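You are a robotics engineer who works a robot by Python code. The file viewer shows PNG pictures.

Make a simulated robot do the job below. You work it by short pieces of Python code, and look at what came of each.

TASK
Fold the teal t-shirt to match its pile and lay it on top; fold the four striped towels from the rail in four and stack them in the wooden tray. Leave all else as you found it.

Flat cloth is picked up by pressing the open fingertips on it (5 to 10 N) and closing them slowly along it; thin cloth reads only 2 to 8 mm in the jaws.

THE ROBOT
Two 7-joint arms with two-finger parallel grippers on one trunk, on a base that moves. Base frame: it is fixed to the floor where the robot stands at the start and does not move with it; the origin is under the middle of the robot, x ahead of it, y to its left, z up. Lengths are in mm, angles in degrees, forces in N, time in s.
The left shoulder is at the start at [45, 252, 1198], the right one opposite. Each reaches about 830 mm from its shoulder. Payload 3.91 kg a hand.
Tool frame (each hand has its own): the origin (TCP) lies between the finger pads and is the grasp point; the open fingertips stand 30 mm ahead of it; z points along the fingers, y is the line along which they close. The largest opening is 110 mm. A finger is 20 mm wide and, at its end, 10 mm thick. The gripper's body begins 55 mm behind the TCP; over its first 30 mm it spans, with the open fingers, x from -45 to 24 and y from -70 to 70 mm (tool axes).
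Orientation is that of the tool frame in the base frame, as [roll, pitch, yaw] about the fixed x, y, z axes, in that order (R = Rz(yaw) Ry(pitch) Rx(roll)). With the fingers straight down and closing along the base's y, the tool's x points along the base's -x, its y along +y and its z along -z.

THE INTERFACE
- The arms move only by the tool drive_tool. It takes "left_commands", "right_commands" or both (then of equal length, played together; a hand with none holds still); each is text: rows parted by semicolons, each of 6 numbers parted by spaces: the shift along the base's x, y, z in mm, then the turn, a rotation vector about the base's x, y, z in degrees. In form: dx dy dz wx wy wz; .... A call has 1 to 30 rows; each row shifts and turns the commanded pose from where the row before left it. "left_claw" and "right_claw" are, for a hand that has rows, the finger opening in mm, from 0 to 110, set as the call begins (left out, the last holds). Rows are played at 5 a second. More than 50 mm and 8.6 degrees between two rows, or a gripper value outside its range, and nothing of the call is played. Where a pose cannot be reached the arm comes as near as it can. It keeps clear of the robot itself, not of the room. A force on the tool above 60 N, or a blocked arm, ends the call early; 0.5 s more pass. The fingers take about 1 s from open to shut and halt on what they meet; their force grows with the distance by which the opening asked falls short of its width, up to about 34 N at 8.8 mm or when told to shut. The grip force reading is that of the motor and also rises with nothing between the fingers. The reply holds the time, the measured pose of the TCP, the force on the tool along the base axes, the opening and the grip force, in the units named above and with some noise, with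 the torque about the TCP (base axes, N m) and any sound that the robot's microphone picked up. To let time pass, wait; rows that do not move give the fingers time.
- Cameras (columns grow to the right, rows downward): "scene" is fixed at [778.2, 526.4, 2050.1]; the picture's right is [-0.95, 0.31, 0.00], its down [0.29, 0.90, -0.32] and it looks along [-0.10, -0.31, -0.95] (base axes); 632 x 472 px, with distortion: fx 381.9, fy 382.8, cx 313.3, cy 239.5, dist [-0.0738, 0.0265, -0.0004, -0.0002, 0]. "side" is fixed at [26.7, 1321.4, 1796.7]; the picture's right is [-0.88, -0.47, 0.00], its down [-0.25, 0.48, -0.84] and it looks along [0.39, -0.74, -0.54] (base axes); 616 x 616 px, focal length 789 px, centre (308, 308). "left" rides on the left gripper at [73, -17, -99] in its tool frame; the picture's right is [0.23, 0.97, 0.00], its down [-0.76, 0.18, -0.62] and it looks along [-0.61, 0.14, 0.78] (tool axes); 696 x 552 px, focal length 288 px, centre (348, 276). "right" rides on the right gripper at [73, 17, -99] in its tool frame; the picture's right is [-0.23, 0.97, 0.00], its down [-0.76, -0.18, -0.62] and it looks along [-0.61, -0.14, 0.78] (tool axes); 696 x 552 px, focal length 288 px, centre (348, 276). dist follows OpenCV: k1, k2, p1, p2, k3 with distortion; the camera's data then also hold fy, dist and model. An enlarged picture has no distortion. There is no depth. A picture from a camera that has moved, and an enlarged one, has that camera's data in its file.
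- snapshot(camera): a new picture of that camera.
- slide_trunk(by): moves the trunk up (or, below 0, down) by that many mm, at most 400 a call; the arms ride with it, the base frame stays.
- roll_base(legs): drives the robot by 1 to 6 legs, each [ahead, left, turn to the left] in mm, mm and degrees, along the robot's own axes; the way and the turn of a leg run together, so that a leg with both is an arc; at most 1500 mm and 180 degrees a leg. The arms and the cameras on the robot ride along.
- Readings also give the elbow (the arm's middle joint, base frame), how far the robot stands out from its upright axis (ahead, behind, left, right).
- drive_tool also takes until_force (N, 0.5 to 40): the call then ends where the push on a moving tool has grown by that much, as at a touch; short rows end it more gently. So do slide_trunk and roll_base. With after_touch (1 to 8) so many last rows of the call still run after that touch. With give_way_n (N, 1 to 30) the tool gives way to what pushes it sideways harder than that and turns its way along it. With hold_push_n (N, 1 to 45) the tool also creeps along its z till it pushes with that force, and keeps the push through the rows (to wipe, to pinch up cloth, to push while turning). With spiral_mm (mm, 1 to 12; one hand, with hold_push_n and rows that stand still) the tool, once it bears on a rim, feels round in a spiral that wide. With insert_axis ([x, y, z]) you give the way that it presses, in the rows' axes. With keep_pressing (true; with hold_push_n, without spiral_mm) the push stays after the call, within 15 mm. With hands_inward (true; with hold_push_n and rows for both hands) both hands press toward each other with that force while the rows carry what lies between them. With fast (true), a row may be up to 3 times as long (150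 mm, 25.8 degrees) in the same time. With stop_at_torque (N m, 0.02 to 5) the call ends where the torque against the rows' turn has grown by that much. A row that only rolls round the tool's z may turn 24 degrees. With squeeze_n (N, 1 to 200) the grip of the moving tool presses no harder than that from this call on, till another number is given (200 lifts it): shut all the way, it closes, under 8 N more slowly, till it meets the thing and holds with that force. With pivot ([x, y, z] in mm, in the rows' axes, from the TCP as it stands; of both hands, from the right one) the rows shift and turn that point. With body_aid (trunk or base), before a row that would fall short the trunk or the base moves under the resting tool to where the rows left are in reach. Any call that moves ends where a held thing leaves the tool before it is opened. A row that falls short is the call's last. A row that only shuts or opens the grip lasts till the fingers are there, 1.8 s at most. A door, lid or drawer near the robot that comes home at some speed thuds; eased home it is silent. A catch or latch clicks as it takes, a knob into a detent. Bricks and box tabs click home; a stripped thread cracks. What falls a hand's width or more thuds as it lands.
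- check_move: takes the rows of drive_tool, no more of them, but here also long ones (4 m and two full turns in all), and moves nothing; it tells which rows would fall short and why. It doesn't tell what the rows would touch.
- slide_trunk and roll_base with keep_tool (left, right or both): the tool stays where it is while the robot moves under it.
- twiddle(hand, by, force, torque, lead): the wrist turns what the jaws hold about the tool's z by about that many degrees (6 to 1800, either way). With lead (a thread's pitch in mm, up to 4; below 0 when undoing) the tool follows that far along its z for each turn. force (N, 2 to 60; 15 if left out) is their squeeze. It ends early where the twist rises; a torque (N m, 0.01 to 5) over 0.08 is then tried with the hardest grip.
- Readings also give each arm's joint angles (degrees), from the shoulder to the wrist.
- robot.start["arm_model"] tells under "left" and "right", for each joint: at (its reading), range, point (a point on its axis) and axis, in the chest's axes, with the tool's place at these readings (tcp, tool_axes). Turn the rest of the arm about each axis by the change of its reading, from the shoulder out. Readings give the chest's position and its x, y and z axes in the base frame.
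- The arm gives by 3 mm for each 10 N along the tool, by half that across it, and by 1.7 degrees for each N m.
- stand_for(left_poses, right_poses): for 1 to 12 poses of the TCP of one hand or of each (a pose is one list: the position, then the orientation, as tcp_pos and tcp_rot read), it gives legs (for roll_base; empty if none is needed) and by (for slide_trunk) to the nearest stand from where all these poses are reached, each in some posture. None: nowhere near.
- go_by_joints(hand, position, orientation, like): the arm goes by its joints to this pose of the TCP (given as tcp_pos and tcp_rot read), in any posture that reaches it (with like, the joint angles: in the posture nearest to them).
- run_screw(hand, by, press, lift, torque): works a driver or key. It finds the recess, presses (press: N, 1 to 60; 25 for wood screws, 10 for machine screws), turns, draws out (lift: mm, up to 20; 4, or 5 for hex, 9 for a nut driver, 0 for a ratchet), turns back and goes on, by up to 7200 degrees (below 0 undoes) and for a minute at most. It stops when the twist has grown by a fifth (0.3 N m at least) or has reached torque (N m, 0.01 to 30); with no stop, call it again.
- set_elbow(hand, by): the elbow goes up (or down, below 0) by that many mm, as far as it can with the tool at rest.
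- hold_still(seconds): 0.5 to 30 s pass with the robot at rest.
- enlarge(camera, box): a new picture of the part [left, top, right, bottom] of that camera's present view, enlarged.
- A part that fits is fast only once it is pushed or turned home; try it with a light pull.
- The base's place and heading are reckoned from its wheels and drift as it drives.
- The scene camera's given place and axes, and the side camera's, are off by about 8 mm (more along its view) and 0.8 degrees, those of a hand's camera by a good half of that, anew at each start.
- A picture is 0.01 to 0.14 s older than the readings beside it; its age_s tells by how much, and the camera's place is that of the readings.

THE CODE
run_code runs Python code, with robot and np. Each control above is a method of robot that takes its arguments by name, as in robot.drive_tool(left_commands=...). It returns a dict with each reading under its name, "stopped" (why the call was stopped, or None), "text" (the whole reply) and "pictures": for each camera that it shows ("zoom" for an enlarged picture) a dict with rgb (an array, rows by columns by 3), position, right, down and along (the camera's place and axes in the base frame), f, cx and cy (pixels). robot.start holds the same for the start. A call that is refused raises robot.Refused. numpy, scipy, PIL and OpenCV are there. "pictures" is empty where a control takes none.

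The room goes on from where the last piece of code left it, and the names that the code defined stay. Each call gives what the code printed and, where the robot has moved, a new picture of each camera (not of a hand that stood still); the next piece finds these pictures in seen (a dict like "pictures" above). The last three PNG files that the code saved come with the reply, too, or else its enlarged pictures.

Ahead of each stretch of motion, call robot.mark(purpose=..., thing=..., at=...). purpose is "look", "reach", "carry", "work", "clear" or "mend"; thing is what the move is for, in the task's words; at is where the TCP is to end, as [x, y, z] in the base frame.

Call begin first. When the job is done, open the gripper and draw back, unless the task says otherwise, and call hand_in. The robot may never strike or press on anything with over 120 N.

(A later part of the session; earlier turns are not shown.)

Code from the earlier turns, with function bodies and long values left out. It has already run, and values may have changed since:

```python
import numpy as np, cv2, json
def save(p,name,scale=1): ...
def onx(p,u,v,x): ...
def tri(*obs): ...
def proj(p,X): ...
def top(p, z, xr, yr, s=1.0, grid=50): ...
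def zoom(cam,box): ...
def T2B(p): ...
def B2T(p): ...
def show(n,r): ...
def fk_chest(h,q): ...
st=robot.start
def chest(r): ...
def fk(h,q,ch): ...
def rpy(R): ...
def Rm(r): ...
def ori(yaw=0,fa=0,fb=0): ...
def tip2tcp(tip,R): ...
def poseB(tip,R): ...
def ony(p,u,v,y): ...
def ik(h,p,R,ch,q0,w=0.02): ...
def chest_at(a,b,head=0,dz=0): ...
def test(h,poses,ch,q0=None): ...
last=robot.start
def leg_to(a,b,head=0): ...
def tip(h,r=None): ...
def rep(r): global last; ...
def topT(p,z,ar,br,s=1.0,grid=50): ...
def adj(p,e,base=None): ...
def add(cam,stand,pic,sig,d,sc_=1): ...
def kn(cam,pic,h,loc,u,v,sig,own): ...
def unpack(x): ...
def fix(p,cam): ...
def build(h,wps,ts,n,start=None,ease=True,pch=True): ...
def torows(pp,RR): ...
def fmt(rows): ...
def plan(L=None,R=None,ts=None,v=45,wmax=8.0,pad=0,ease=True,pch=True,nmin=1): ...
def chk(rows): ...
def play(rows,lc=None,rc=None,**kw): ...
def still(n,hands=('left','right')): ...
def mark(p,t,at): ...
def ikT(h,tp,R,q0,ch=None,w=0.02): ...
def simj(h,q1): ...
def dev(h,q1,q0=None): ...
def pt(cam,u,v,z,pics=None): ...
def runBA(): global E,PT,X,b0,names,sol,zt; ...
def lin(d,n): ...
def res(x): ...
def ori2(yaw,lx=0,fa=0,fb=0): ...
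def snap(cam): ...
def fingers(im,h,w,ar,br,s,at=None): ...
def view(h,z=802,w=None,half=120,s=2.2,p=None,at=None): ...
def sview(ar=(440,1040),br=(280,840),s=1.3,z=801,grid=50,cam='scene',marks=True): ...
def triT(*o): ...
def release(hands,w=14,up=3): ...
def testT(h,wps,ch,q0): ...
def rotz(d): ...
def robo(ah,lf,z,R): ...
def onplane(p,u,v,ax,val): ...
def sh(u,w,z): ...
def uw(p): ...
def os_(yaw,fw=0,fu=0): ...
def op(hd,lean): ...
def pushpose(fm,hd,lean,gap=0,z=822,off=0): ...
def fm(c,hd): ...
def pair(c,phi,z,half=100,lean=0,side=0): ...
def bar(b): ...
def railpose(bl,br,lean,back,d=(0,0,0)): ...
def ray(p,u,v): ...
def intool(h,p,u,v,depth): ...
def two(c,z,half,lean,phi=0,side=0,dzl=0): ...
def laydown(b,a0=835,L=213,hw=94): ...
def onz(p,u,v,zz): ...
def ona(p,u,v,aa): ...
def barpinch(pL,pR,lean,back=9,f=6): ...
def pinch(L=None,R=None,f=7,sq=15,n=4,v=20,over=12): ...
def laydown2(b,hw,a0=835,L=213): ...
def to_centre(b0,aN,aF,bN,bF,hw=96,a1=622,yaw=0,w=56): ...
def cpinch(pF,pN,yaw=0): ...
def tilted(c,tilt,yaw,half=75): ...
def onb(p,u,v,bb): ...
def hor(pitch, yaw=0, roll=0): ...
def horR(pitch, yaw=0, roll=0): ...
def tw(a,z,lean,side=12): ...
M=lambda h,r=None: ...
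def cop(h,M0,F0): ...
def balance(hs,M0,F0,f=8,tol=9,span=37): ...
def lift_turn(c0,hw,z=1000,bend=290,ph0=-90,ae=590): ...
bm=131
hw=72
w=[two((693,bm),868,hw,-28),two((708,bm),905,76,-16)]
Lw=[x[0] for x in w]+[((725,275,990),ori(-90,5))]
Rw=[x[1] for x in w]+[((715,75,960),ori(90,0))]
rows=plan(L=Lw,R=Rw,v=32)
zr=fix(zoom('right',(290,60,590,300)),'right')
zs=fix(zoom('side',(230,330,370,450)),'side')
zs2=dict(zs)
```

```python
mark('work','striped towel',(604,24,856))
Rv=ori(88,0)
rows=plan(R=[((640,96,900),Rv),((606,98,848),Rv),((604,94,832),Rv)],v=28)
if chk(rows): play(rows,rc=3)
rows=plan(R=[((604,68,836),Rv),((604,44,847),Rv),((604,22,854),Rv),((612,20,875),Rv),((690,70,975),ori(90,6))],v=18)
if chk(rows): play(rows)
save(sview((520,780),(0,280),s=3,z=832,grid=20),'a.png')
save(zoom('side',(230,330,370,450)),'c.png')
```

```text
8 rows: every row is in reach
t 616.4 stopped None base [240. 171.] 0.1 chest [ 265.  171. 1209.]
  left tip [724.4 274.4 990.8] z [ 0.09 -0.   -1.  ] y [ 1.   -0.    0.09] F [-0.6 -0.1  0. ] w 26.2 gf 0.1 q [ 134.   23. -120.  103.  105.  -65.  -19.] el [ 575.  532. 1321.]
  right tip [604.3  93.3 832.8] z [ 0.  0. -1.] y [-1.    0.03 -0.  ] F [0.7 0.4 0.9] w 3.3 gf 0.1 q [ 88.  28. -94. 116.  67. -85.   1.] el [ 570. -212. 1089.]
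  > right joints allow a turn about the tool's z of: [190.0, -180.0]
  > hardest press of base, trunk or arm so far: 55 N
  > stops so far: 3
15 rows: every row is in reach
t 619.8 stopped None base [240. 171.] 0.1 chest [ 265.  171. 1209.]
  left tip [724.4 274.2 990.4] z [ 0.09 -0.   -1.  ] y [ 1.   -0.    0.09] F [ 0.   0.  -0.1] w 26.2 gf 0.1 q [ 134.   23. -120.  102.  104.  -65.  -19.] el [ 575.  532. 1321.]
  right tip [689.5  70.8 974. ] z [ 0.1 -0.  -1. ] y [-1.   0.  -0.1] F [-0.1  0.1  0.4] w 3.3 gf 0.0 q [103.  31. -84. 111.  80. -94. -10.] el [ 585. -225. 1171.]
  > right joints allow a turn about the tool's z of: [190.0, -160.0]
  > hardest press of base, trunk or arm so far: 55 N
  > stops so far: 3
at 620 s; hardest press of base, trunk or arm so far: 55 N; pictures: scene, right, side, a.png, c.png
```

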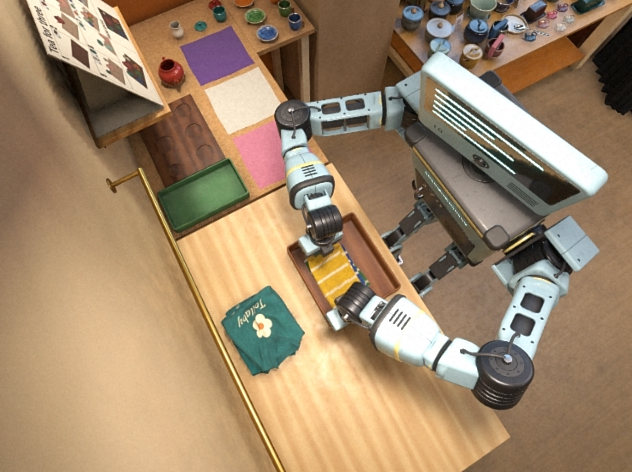

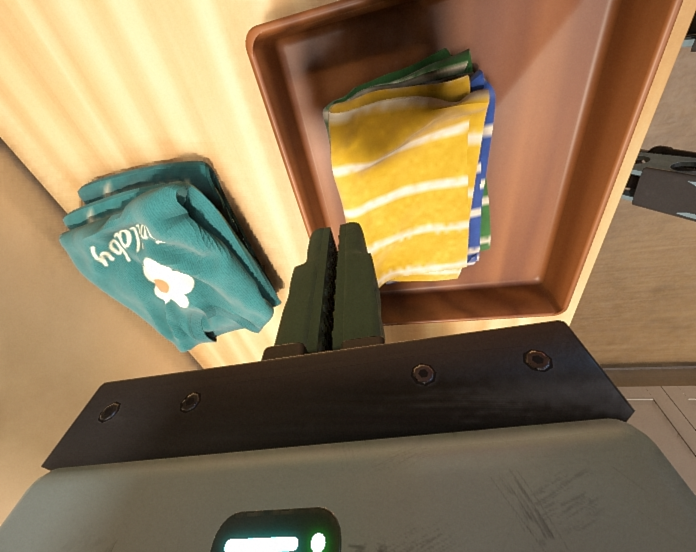

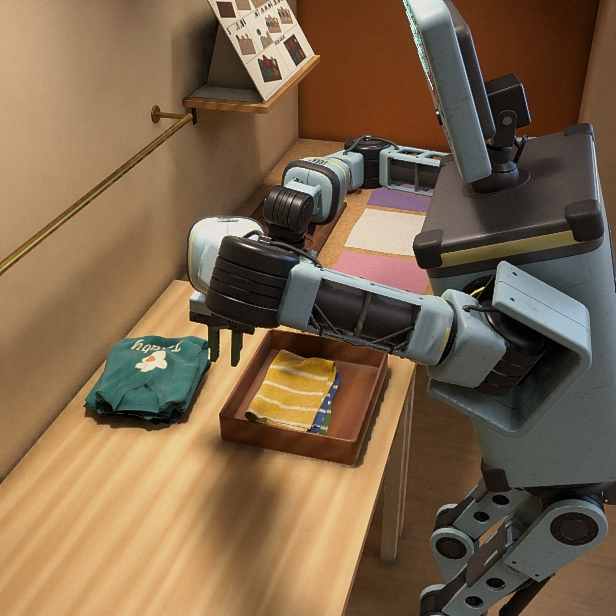

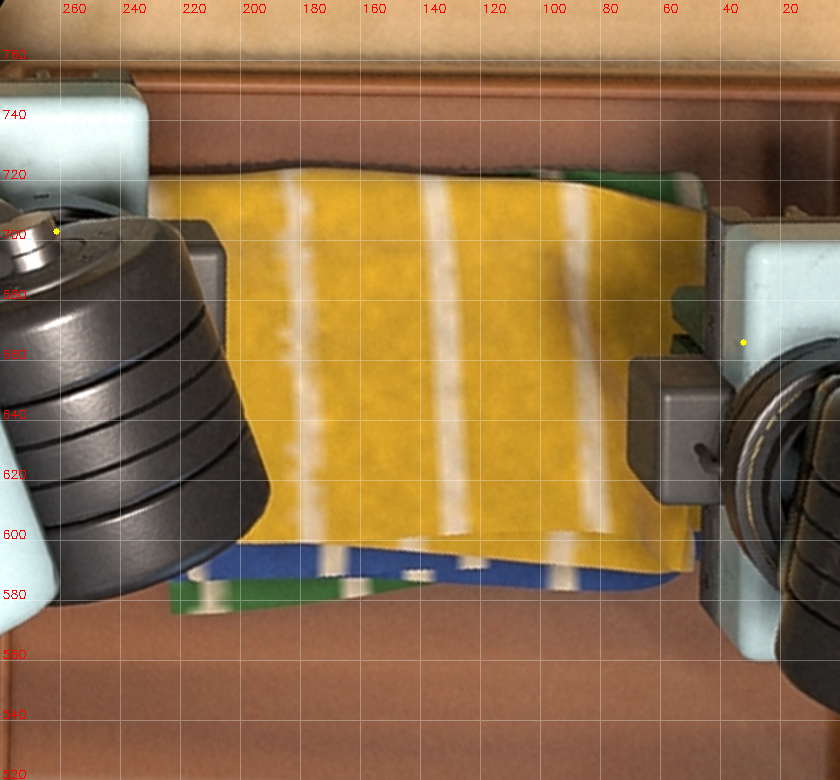

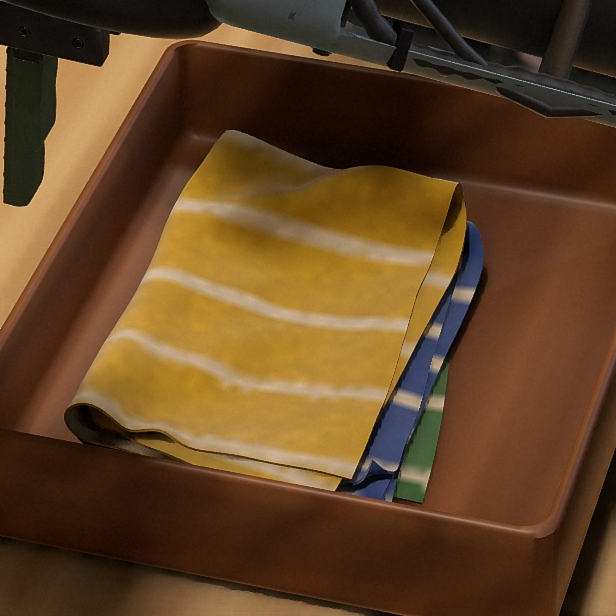

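```python
for ba,bb,hd in[(246,562,8),(246,562,6)]:
    print('base',ba,bb,hd)
    ch=chest_at(ba,bb,hd,dz=1207-chest(st)[0][2])
    L,R=railpose(771,579,49,-4,d=(-4,0,-4))
    w=[two((830,660),1170,96,32),two((905,672),1258,96,45),(L,R),two((930,675),1325,95,50),two((860,660),1385,95,52),two((825,630),1320,95,42),two((850,600),1060,95,22),two((622,600),811,95,33)]
    testT('left',[x[0] for x in w],ch,last['left_joint angles']);testT('right',[x[1] for x in w],ch,last['right_joint angles'])
```

```text
base 246 562 8
  left [ 830.  756. 1170.] err 0.0 [ 147.   25. -115.   92.   97.  -63.  -33.] elbow [ 493.  971. 1379.] d 488
  left [ 905.  768. 1258.] err 0.0 [ 148.   21. -113.   76.   93.  -59.  -41.] elbow [ 500.  948. 1387.] d 540
  left [1016.  771. 1219.] err 0.0 [ 133.    7. -111.   42.   95.  -51.  -58.] elbow [ 562.  873. 1321.] d 619
  left [ 930.  770. 1325.] err 0.0 [ 149.   17. -110.   64.   95.  -60.  -48.] elbow [ 504.  925. 1396.] d 574
  left [ 860.  755. 1385.] err 0.0 [ 158.   22. -109.   76.   96.  -65.  -42.] elbow [ 458.  944. 1434.] d 541
  left [ 825.  725. 1320.] err 0.0 [ 157.   21. -109.   84.  100.  -69.  -36.] elbow [ 464.  941. 1431.] d 517
  left [ 850.  695. 1060.] err 0.0 [ 134.   13. -117.   80.  100.  -62.  -34.] elbow [ 552.  907. 1326.] d 531
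  left [622. 695. 811.] err 0.0 [ 100.   24. -123.  126.   26.  -78.   24.] elbow [ 545.  970. 1130.] d 343
  right [ 830.  564. 1170.] err 0.0 [123.  21. -80.  93.  71. -98. -13.] elbow [ 647.  273. 1278.] d 485
  right [ 905.  576. 1258.] err 0.0 [130.  15. -82.  77.  63. -91. -24.] elbow [ 639.  305. 1316.] d 540
  right [1013.  579. 1218.] err 0.0 [124.   6. -85.  50.  58. -74. -36.] elbow [ 646.  358. 1285.] d 605
  right [ 930.  580. 1325.] err 0.0 [135.  10. -81.  64.  63. -88. -31.] elbow [ 627.  331. 1344.] d 574
  right [ 860.  565. 1385.] err 0.0 [141.  15. -78.  76.  66. -97. -26.] elbow [ 608.  303. 1378.] d 542
  right [ 825.  535. 1320.] err 0.0 [ 137.   22.  -77.   88.   74. -102.  -20.] elbow [ 617.  262. 1353.] d 501
  right [ 850.  505. 1060.] err 0.0 [114.  29. -85.  93.  73. -90. -19.] elbow [ 645.  224. 1225.] d 484
  right [622. 505. 811.] err 0.0 [  81.   29. -107.  129.   21.  -98.   24.] elbow [ 605.  219. 1047.] d 328
base 246 562 6
  left [ 830.  756. 1170.] err 0.0 [ 148.   28. -116.   94.   96.  -64.  -32.] elbow [ 498.  976. 1379.] d 480
  left [ 905.  768. 1258.] err 0.0 [ 149.   24. -114.   79.   92.  -59.  -39.] elbow [ 504.  954. 1389.] d 532
  left [1016.  771. 1219.] err 0.0 [ 134.   11. -113.   48.   93.  -51.  -55.] elbow [ 566.  885. 1327.] d 610
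  left [ 930.  770. 1325.] err 0.0 [ 150.   20. -111.   67.   94.  -60.  -47.] elbow [ 508.  932. 1398.] d 566
  left [ 860.  755. 1385.] err 0.0 [ 159.   24. -109.   79.   95.  -66.  -41.] elbow [ 463.  949. 1434.] d 534
  left [ 825.  725. 1320.] err 0.0 [ 158.   23. -110.   86.  100.  -70.  -35.] elbow [ 469.  946. 1431.] d 510
  left [ 850.  695. 1060.] err 0.0 [ 135.   16. -118.   82.   99.  -62.  -32.] elbow [ 558.  912. 1329.] d 522
  left [622. 695. 811.] err 0.0 [ 100.   25. -124.  128.   25.  -79.   26.] elbow [ 555.  967. 1131.] d 337
  right [ 830.  564. 1170.] err 0.0 [123.  18. -80.  91.  71. -97. -14.] elbow [ 639.  275. 1279.] d 493
  right [ 905.  576. 1258.] err 0.0 [130.  12. -82.  74.  64. -89. -25.] elbow [ 630.  308. 1317.] d 548
  right [1013.  579. 1218.] err 0.0 [124.   2. -85.  45.  59. -72. -38.] elbow [ 636.  367. 1286.] d 614
  right [ 930.  580. 1325.] err 0.0 [135.   7. -81.  61.  63. -86. -32.] elbow [ 617.  335. 1345.] d 582
  right [ 860.  565. 1385.] err 0.0 [141.  12. -78.  74.  66. -95. -27.] elbow [ 599.  305. 1379.] d 549
  right [ 825.  535. 1320.] err 0.0 [ 137.   19.  -77.   86.   74. -101.  -21.] elbow [ 608.  263. 1355.] d 508
  right [ 850.  505. 1060.] err 0.0 [114.  26. -85.  91.  73. -89. -20.] elbow [ 638.  227. 1226.] d 493
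  right [622. 505. 811.] err 0.0 [  82.   28. -107.  128.   21.  -97.   22.] elbow [ 597.  216. 1048.] d 335
at 620 s; hardest press of base, trunk or arm so far: 55 N; pictures: none, as the robot has not moved
```

```python
L,R=railpose(771,579,48,45,d=(-3,0,-4))
mark('reach','striped towel',(L[0]+R[0])/2)
rep(robot.roll_base(legs=[leg_to(245,558,7)]))
w=[two((810,650),1160,96,30),two((900,672),1255,96,45),(L,R)]
rows=plan(L=[x[0] for x in w],R=[x[1] for x in w],v=45)
if not last['stopped'] and chk(rows): play(rows,16,16)
zl=fix(zoom('left',(140,20,500,340)),'left');zr=fix(zoom('right',(230,20,590,340)),'right')
save(zl,'a.png');save(zr,'b.png')
```

```text
t 623.8 stopped None base [240. 564.] 7.7 chest [ 265.  568. 1208.]
  left tip [707.6 730.2 990.5] z [ 0.09  0.01 -1.  ] y [0.99 0.13 0.09] F [ 0.2  0.2 -0.4] w 26.2 gf 0.1 q [ 134.   23. -120.  102.  104.  -65.  -19.] el [ 527.  967. 1321.]
  right tip [699.5 523.4 974.1] z [ 0.1   0.01 -1.  ] y [-0.99 -0.12 -0.1 ] F [0.1 0.2 0.3] w 3.3 gf 0.0 q [103.  31. -84. 111.  80. -94. -10.] el [ 633.  217. 1171.]
  > hardest press of base, trunk or arm so far: 55 N
  > stops so far: 3
12 rows: every row is in reach
t 627.1 stopped None base [240. 564.] 7.7 chest [ 265.  570. 1209.]
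  left tip [ 981.2  772.4 1251.9] z [ 0.74 -0.   -0.67] y [ 0.67 -0.    0.74] F [ 0.3 -0.9 -0.1] w 16.1 gf 0.0 q [ 137.   12. -109.   52.   93.  -56.  -54.] el [ 542.  900. 1347.]
  right tip [ 977.7  579.9 1250.4] z [ 0.74 -0.   -0.67] y [-0.67  0.   -0.74] F [0.5 0.3 0. ] w 16.3 gf 0.0 q [126.   8. -81.  56.  58. -80. -35.] el [ 635.  348. 1300.]
  > left joints allow a turn about the tool's z of: [110.0, -230.0]
  > right joints allow a turn about the tool's z of: [240.0, -140.0]
  > hardest press of base, trunk or arm so far: 55 N
  > stops so far: 3
at 627 s; hardest press of base, trunk or arm so far: 55 N; pictures: scene, right, left, side, a.png, b.png
```

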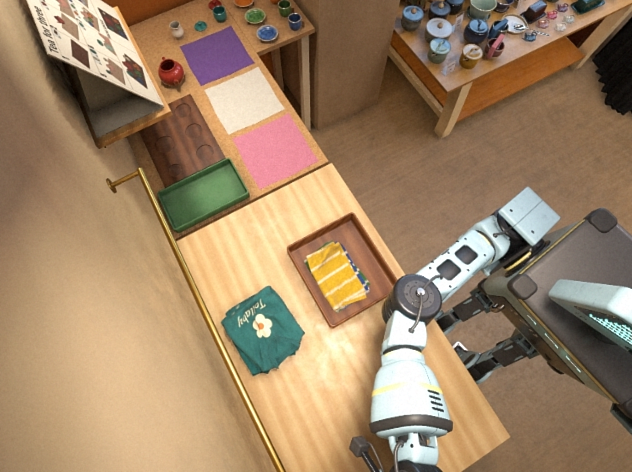

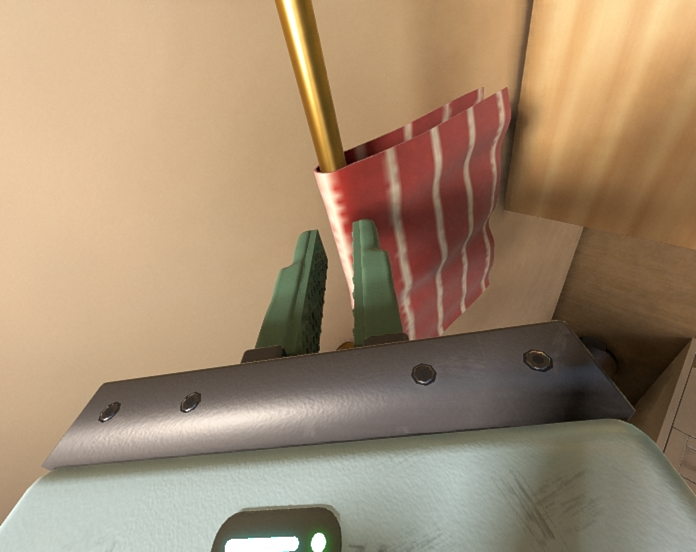

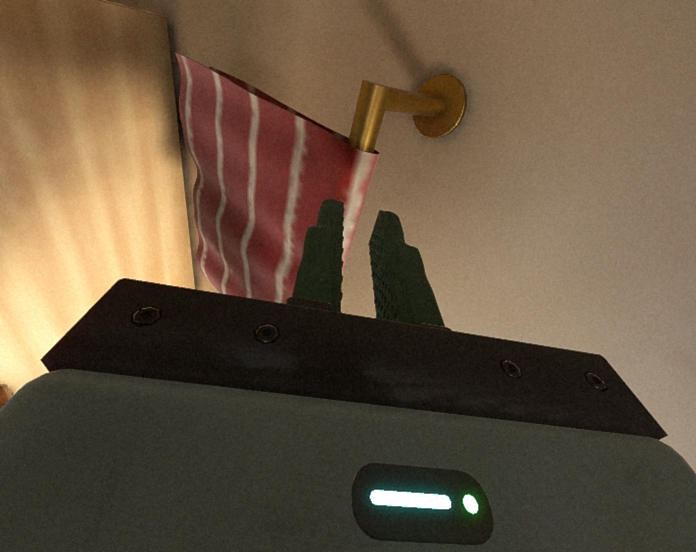

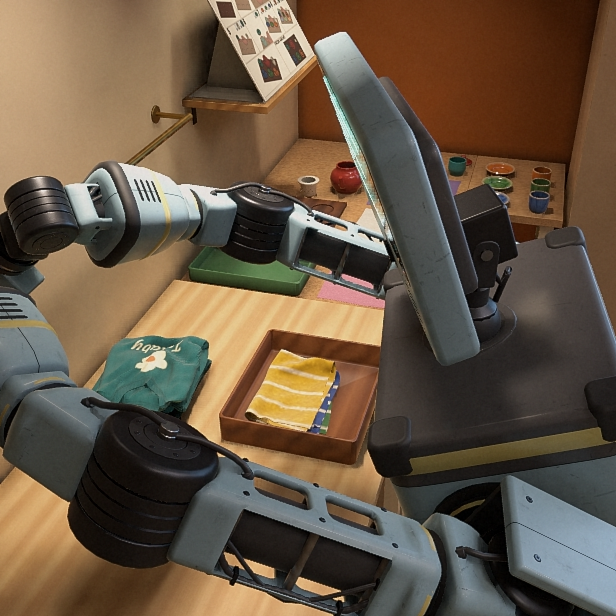

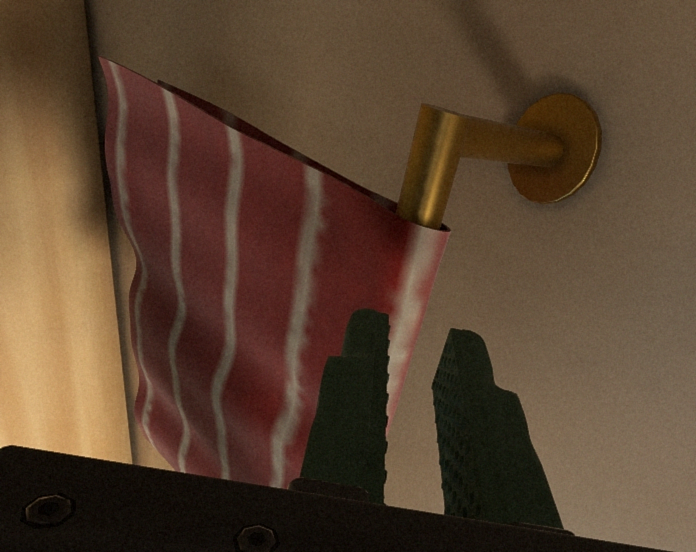

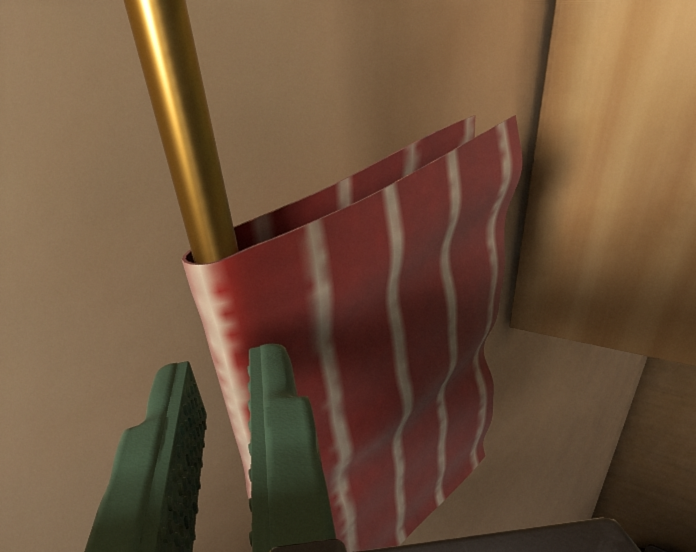

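```python
d=45
a1=intool('left',zl,397,214,d);a2=intool('left',zl,441,226,d);print('L bar',a1,a2)
b1=intool('right',zr,194,260,d);b2=intool('right',zr,239,251,d);print('R bar',b1,b2)
eL=intool('left',zl,420,226,38);eR=intool('right',zr,217,263,38);print('edges',eL,eR)
print('R hems by a: front',ona(zr,515,116,1004),'back',ona(zr,475,116,1024))
pL=(a1[0]+a2[0])/2;pR=(b1[0]+b2[0])/2;print(pL,pR)
```

```text
L bar (array([1007.1,  796.5, 1213.4]), array([ 24.2, -11.1,  45. ])) (array([1017.3,  795.8, 1224.5]), array([23.6,  4. , 45. ]))
R bar (array([1016.3,  556.8, 1226. ]), array([23. , -7.8, 45. ])) (array([1005.9,  557.4, 1214.5]), array([22.5,  7.7, 45. ]))
edges (array([1007.1,  796.3, 1223.7]), array([24. , -3.5, 38. ])) (array([1005.6,  557.4, 1224.7]), array([22.5,  0.4, 38. ]))
R hems by a: front [1004.  561. 1030.] back [1024.  559. 1031.]
[1012.2   796.15 1218.95] [1011.1   557.1  1220.25]
at 627 s; hardest press of base, trunk or arm so far: 55 N; pictures: none, as the robot has not moved
```

```python
barpinch((1012.2,772,1219.3),(1011.3,581.5,1220.4),47,back=8)
zl=fix(zoom('left',(200,40,520,340)),'left');zr=fix(zoom('right',(170,40,490,340)),'right')
save(np.hstack([zl['rgb'],zr['rgb']]),'a.png')
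```

```text
4 rows: every row is in reach
t 629.1 stopped None base [240. 564.] 7.7 chest [ 265.  569. 1209.]
  left tip [1005.9  771.6 1225.4] z [ 0.73  0.01 -0.68] y [0.68 0.   0.73] F [ 0.3 -1.   0.1] w 16.1 gf 0.0 q [ 132.    7. -108.   41.   93.  -55.  -59.] el [ 559.  873. 1322.]
  right tip [1005.2  580.4 1226.4] z [ 0.73 -0.   -0.68] y [-0.68  0.   -0.73] F [ 0.7  0.3 -0.1] w 16.3 gf 0.0 q [123.   4. -81.  46.  57. -76. -39.] el [ 637.  370. 1287.]
  > left joints allow a turn about the tool's z of: [110.0, -230.0]
  > right joints allow a turn about the tool's z of: [220.0, -130.0]
  > hardest press of base, trunk or arm so far: 55 N
  > stops so far: 3
t 630.6 stopped None base [240. 564.] 7.7 chest [ 263.  569. 1209.]
  left tip [1011.1  771.3 1220. ] z [ 0.74  0.01 -0.68] y [0.68 0.   0.74] F [-1.3 -0.7  3.3] w 16.5 gf 1.2 q [ 130.    5. -107.   38.   93.  -55.  -61.] el [ 562.  865. 1314.]
  right tip [1009.6  582.  1221.7] z [ 0.73 -0.   -0.68] y [-0.68  0.   -0.73] F [-5.7  0.   2.3] w 13.9 gf 4.8 q [123.   3. -81.  43.  57. -75. -41.] el [ 636.  378. 1284.]
  > left joints allow a turn about the tool's z of: [110.0, -230.0]
  > right joints allow a turn about the tool's z of: [230.0, -130.0]
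  > hardest press of base, trunk or arm so far: 55 N
  > stops so far: 3
t 632.4 stopped None base [240. 564.] 7.7 chest [ 263.  569. 1209.]
  left tip [1007.9  770.9 1222.7] z [ 0.74 -0.   -0.68] y [ 0.68 -0.    0.74] F [-3.7 -1.2  4.7] w 2.0 gf 14.1 q [ 131.    6. -107.   39.   93.  -55.  -61.] el [ 561.  869. 1316.]
  right tip [1007.6  582.1 1224.3] z [ 0.73  0.   -0.68] y [-0.68 -0.   -0.73] F [-5.7  1.   3.5] w 2.2 gf 14.4 q [123.   3. -81.  43.  58. -75. -41.] el [ 636.  378. 1285.]
  > left joints allow a turn about the tool's z of: [110.0, -230.0]
  > right joints allow a turn about the tool's z of: [230.0, -130.0]
  > hardest press of base, trunk or arm so far: 55 N
  > stops so far: 3
at 633 s; hardest press of base, trunk or arm so far: 55 N; pictures: scene, right, left, side, a.png
```

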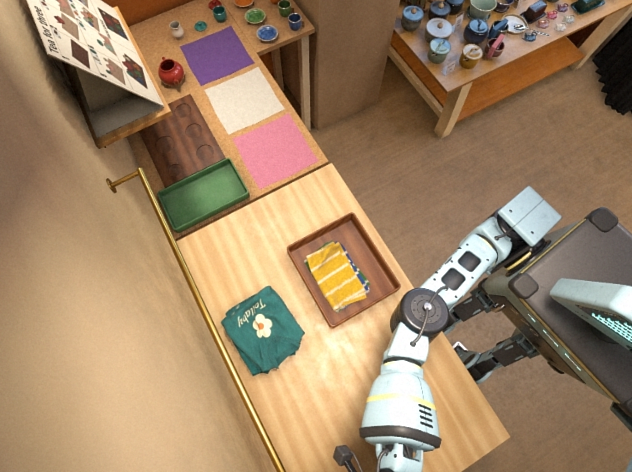

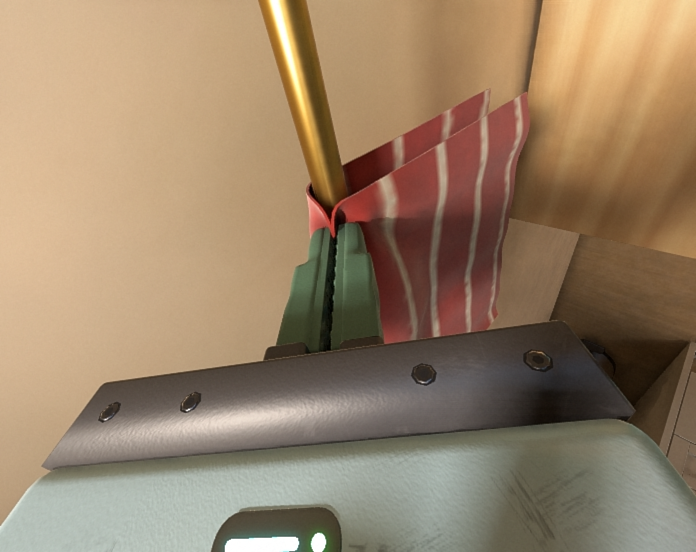

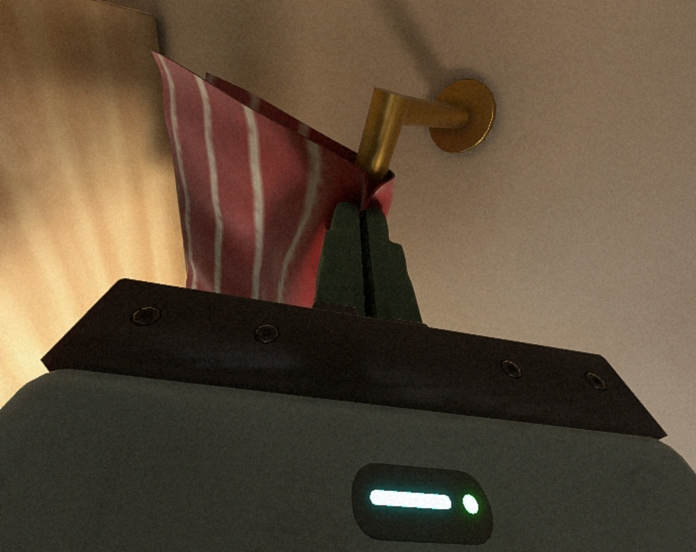

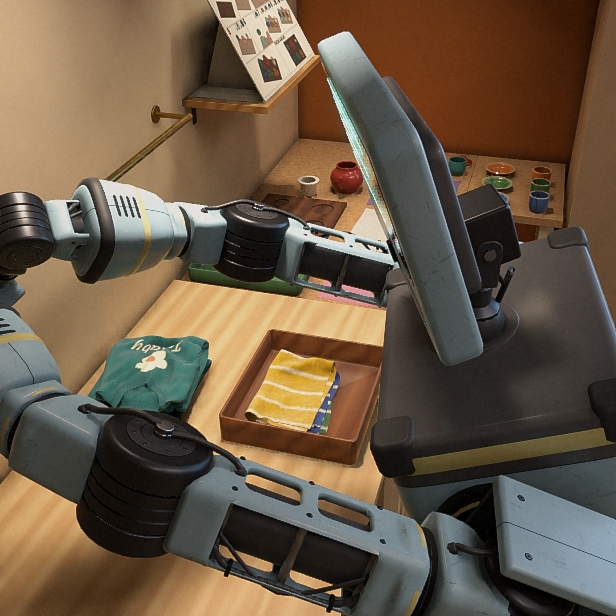

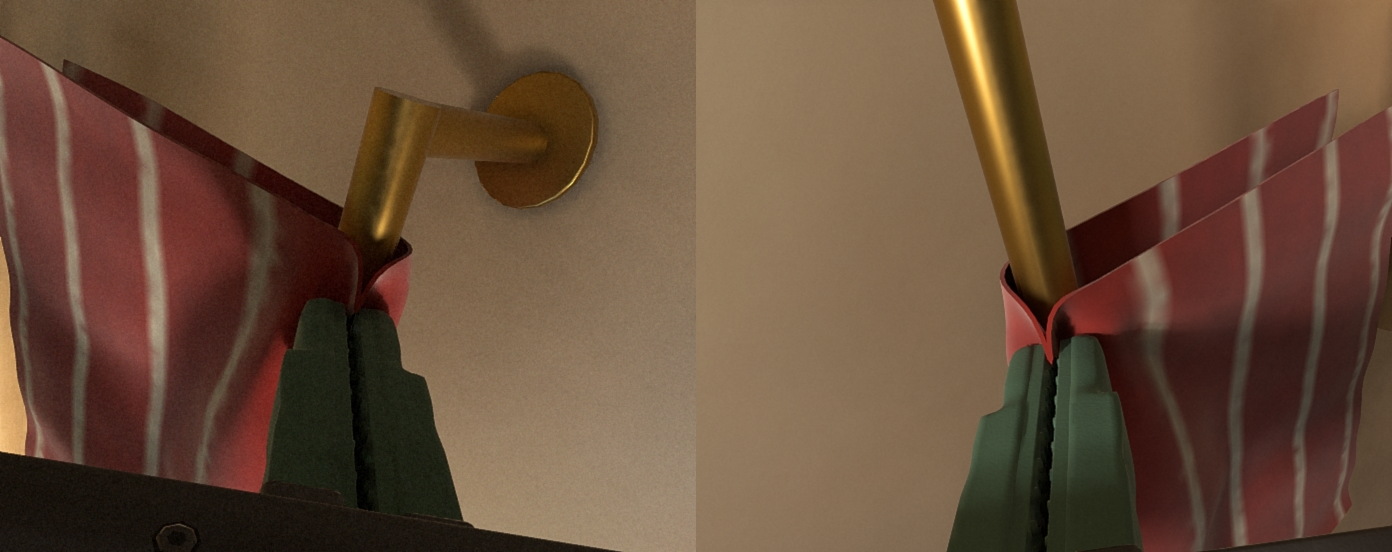

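```python
b=676.5;hw=94.3;bl=620
mark('carry','striped towel',(622,bl,811))
w=[two((990,b),1248,hw,47),two((930,b),1325,hw,50),two((860,b-8),1385,hw,52),two((825,b-28),1320,hw,42),two((842,bl+5),1170,hw,29),two((846,bl),1065,hw,22)]
rows=plan(L=[x[0] for x in w],R=[x[1] for x in w],v=34)
if chk(rows):
    r=play(rows)
    save(np.hstack([snap('left')['rgb'],snap('right')['rgb']]),'c.png')
    if not r['stopped'] and min(r['left_grip_width'],r['right_grip_width'])>1:
        rows=laydown2(bl,hw,a0=835)
        if chk(rows): play(rows)
save(sview((540,940),(420,820),s=2,z=802),'a.png')
save(np.hstack([view('left',half=230,s=1.5),view('right',half=230,s=1.5)]),'b.png')
```

```text
19 rows: every row is in reach
t 637.1 stopped None base [240. 564.] 7.7 chest [ 265.  570. 1208.]
  left tip [ 849.5  714.3 1061.8] z [ 0.37  0.   -0.93] y [0.93 0.   0.37] F [ 0.1 -0.7 -0.1] w 1.8 gf 13.8 q [ 129.   16. -110.   79.   94.  -67.  -35.] el [ 550.  930. 1304.]
  right tip [ 849.8  524.1 1061.1] z [ 0.38 -0.   -0.93] y [-0.93 -0.   -0.38] F [0.5 0.8 0.4] w 2.0 gf 14.1 q [112.  26. -83.  89.  72. -91. -20.] el [ 642.  246. 1220.]
  > left joints allow a turn about the tool's z of: [130.0, -210.0]
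  > right joints allow a turn about the tool's z of: [210.0, -150.0]
  > hardest press of base, trunk or arm so far: 55 N
  > stops so far: 3
12 rows: every row is in reach
t 640.4 stopped None base [240. 564.] 7.7 chest [ 265.  569. 1208.]
  left tip [621.6 714.2 811.2] z [ 0.54 -0.   -0.84] y [ 0.84 -0.    0.54] F [ 0.2 -1.   0.4] w 2.0 gf 13.5 q [ 104.   24. -128.  127.   26.  -74.   27.] el [ 542.  978. 1152.]
  right tip [622.2 526.5 811.3] z [ 0.55 -0.   -0.84] y [-0.84 -0.   -0.55] F [ 0.5  1.  -0.2] w 2.0 gf 14.5 q [  85.   25. -110.  126.   24.  -96.   27.] el [ 611.  246. 1062.]
  > left joints allow a turn about the tool's z of: [220.0, -240.0]
  > right joints allow a turn about the tool's z of: [220.0, -240.0]
  > hardest press of base, trunk or arm so far: 55 N
  > stops so far: 3
at 640 s; hardest press of base, trunk or arm so far: 55 N; pictures: scene, right, left, side, c.png, a.png, b.png
```

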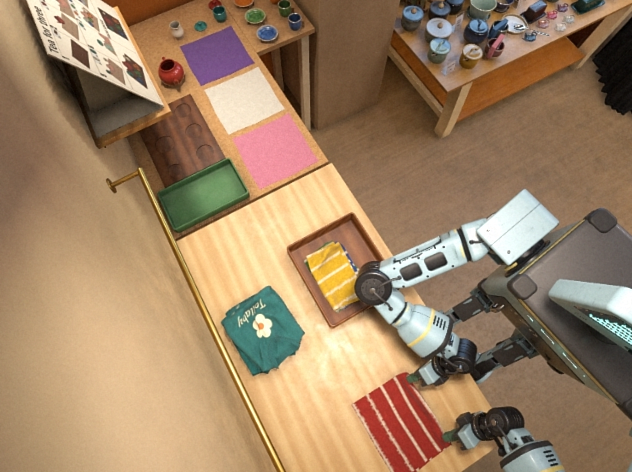

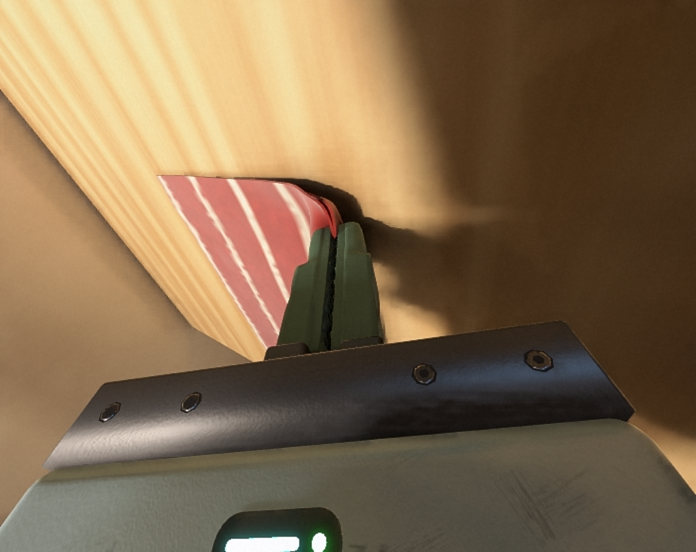

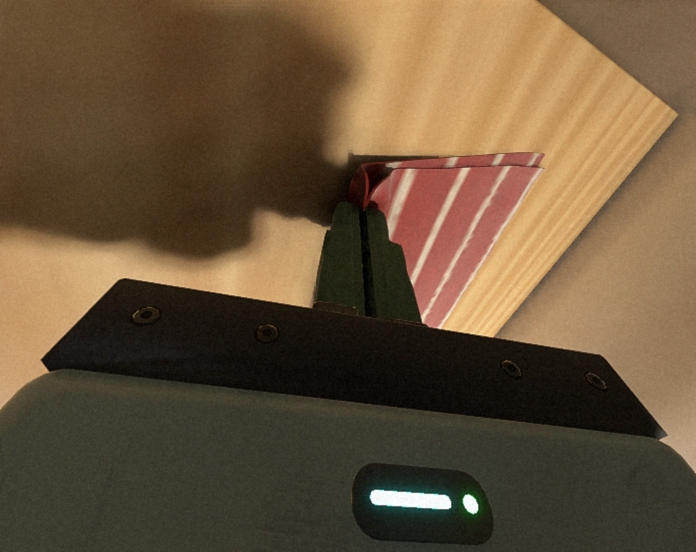

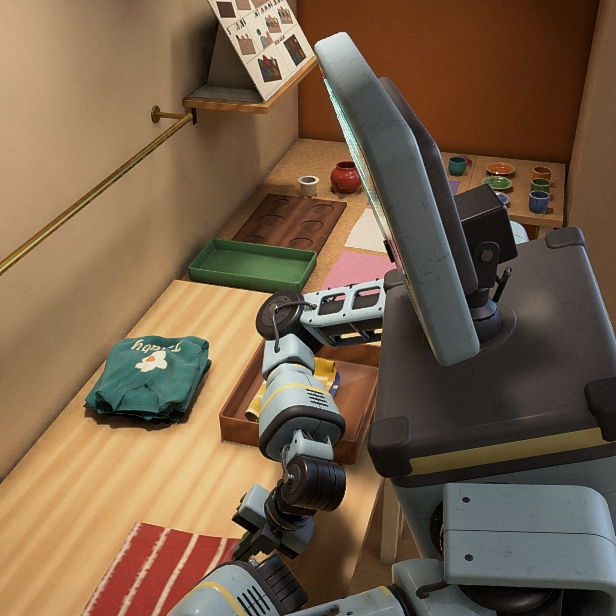

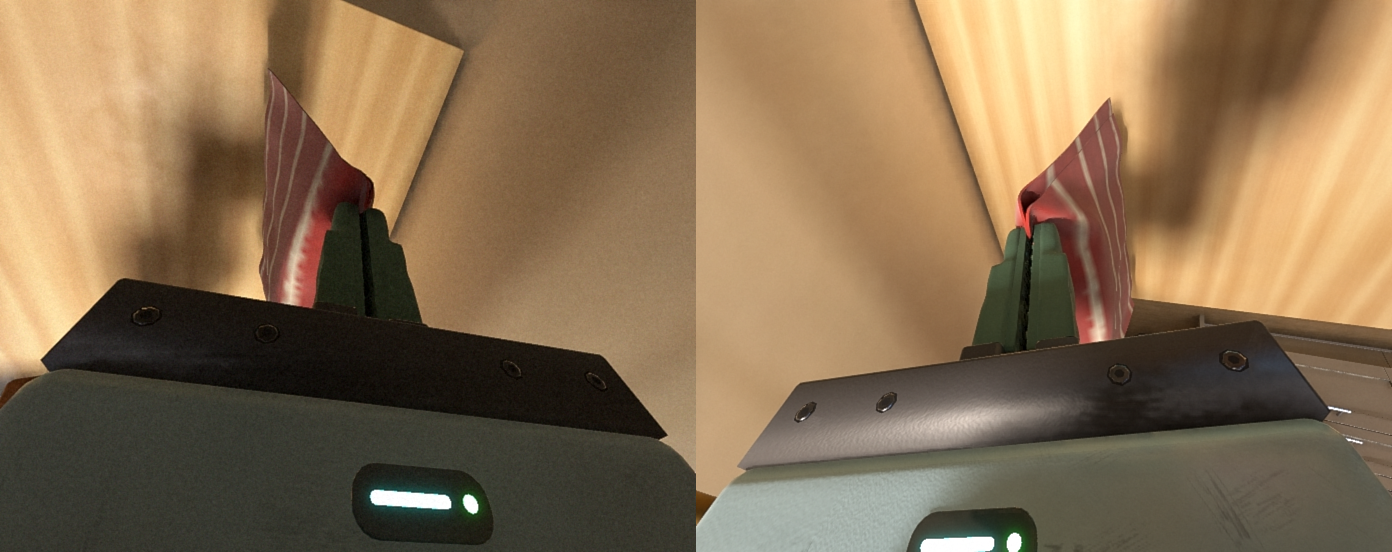

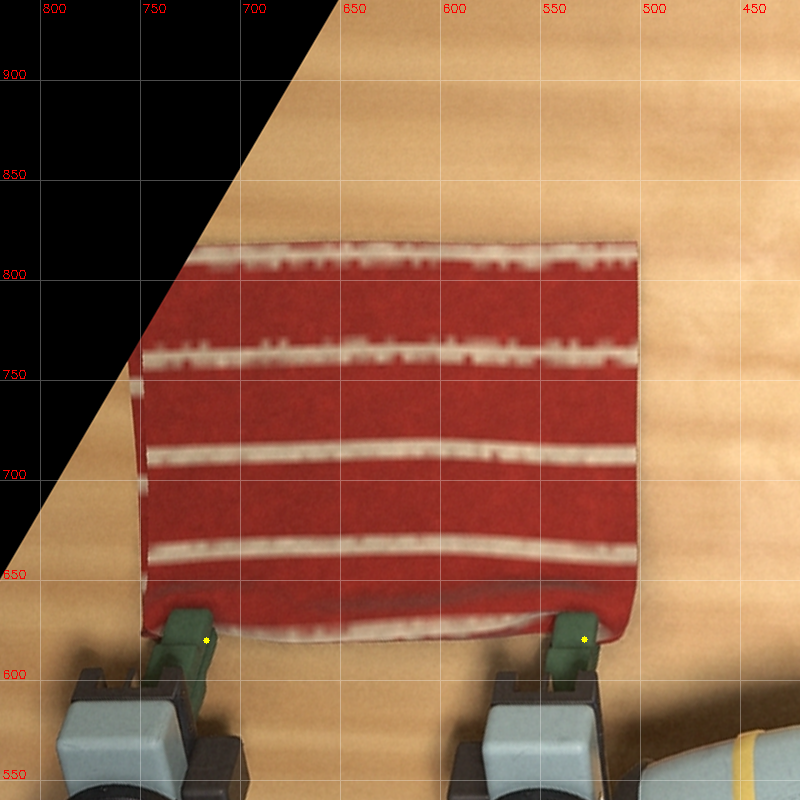

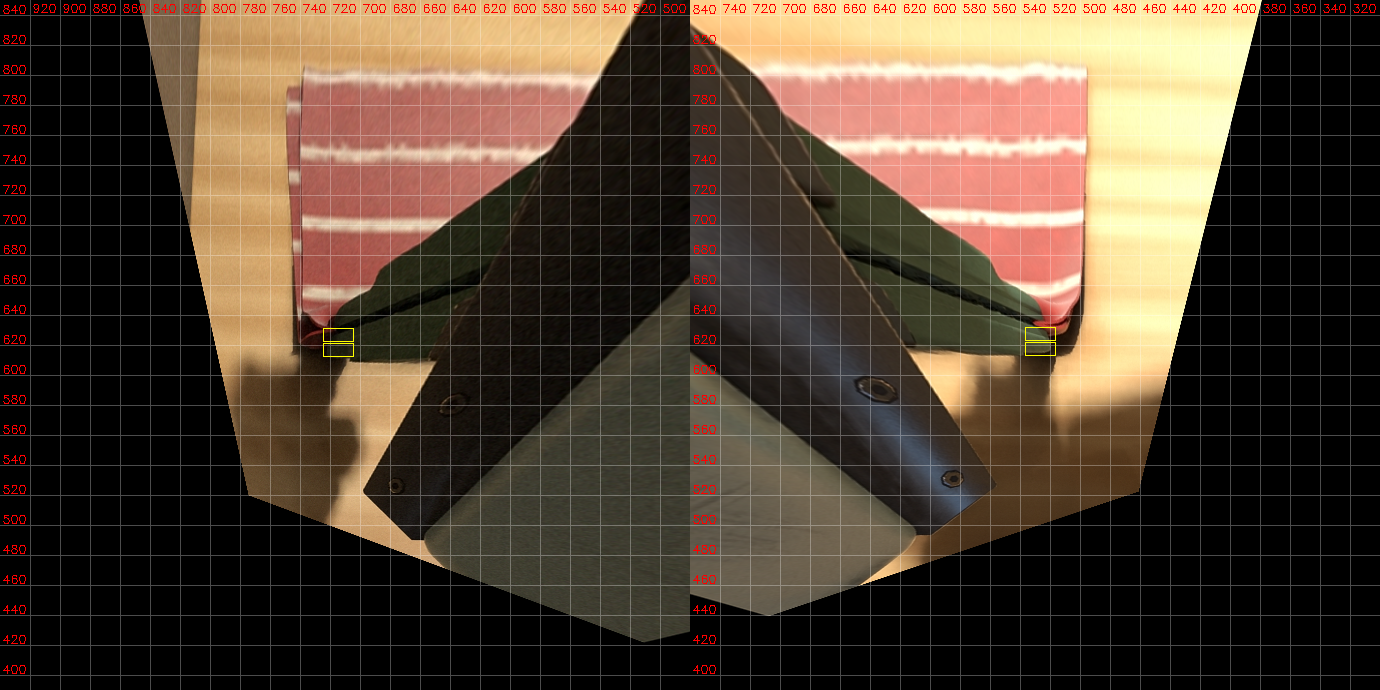

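```python
to_centre(620,636,781,622,625,hw=94.3,a1=622,yaw=1,w=64)
M0={h:M(h) for h in('left','right')};F0={h:B2T(last[h+'_force']) for h in('left','right')}
save(np.hstack([view('left',half=170,s=2),view('right',half=170,s=2)]),'b.png')
```

```text
t 642.4 stopped None base [240. 564.] 7.7 chest [ 266.  570. 1208.]
  left tip [608.5 715.2 841.7] z [ 0.46  0.   -0.89] y [ 0.88 -0.07  0.46] F [-0.  -0.7  0.3] w 17.8 gf 0.1 q [ 109.   26. -126.  131.   37.  -73.   20.] el [ 543.  983. 1184.]
  right tip [607.6 524.4 842.5] z [ 0.47  0.   -0.88] y [-0.88  0.07 -0.47] F [0.  0.  0.1] w 18.0 gf 0.1 q [  86.   27. -103.  131.   33.  -98.   28.] el [ 612.  237. 1070.]
  > left joints allow a turn about the tool's z of: [220.0, -250.0]
  > right joints allow a turn about the tool's z of: [220.0, -240.0]
  > hardest press of base, trunk or arm so far: 55 N
  > stops so far: 3
13 rows: every row is in reach
t 645.5 stopped None base [240. 564.] 7.7 chest [ 265.  570. 1208.]
  left tip [780.3 624.4 828.2] z [-0. -0. -1.] y [ 0.01 -1.    0.  ] F [ 0.   0.5 -0.2] w 64.2 gf 0.0 q [ 106.   -1. -115.   59.  100.  -66. -127.] el [ 583.  830. 1166.]
  right tip [636.1 622.4 827.4] z [ 0.   -0.01 -1.  ] y [-0.02  1.   -0.01] F [0.5 0.3 0.3] w 63.8 gf 0.2 q [ 76.  12. -79.  98.  58. -98.  87.] el [ 601.  318. 1024.]
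  > left joints allow a turn about the tool's z of: [40.0, -310.0]
  > right joints allow a turn about the tool's z of: [100.0, -270.0]
  > hardest press of base, trunk or arm so far: 55 N
  > stops so far: 3
at 646 s; hardest press of base, trunk or arm so far: 55 N; pictures: scene, right, left, side, b.png
```

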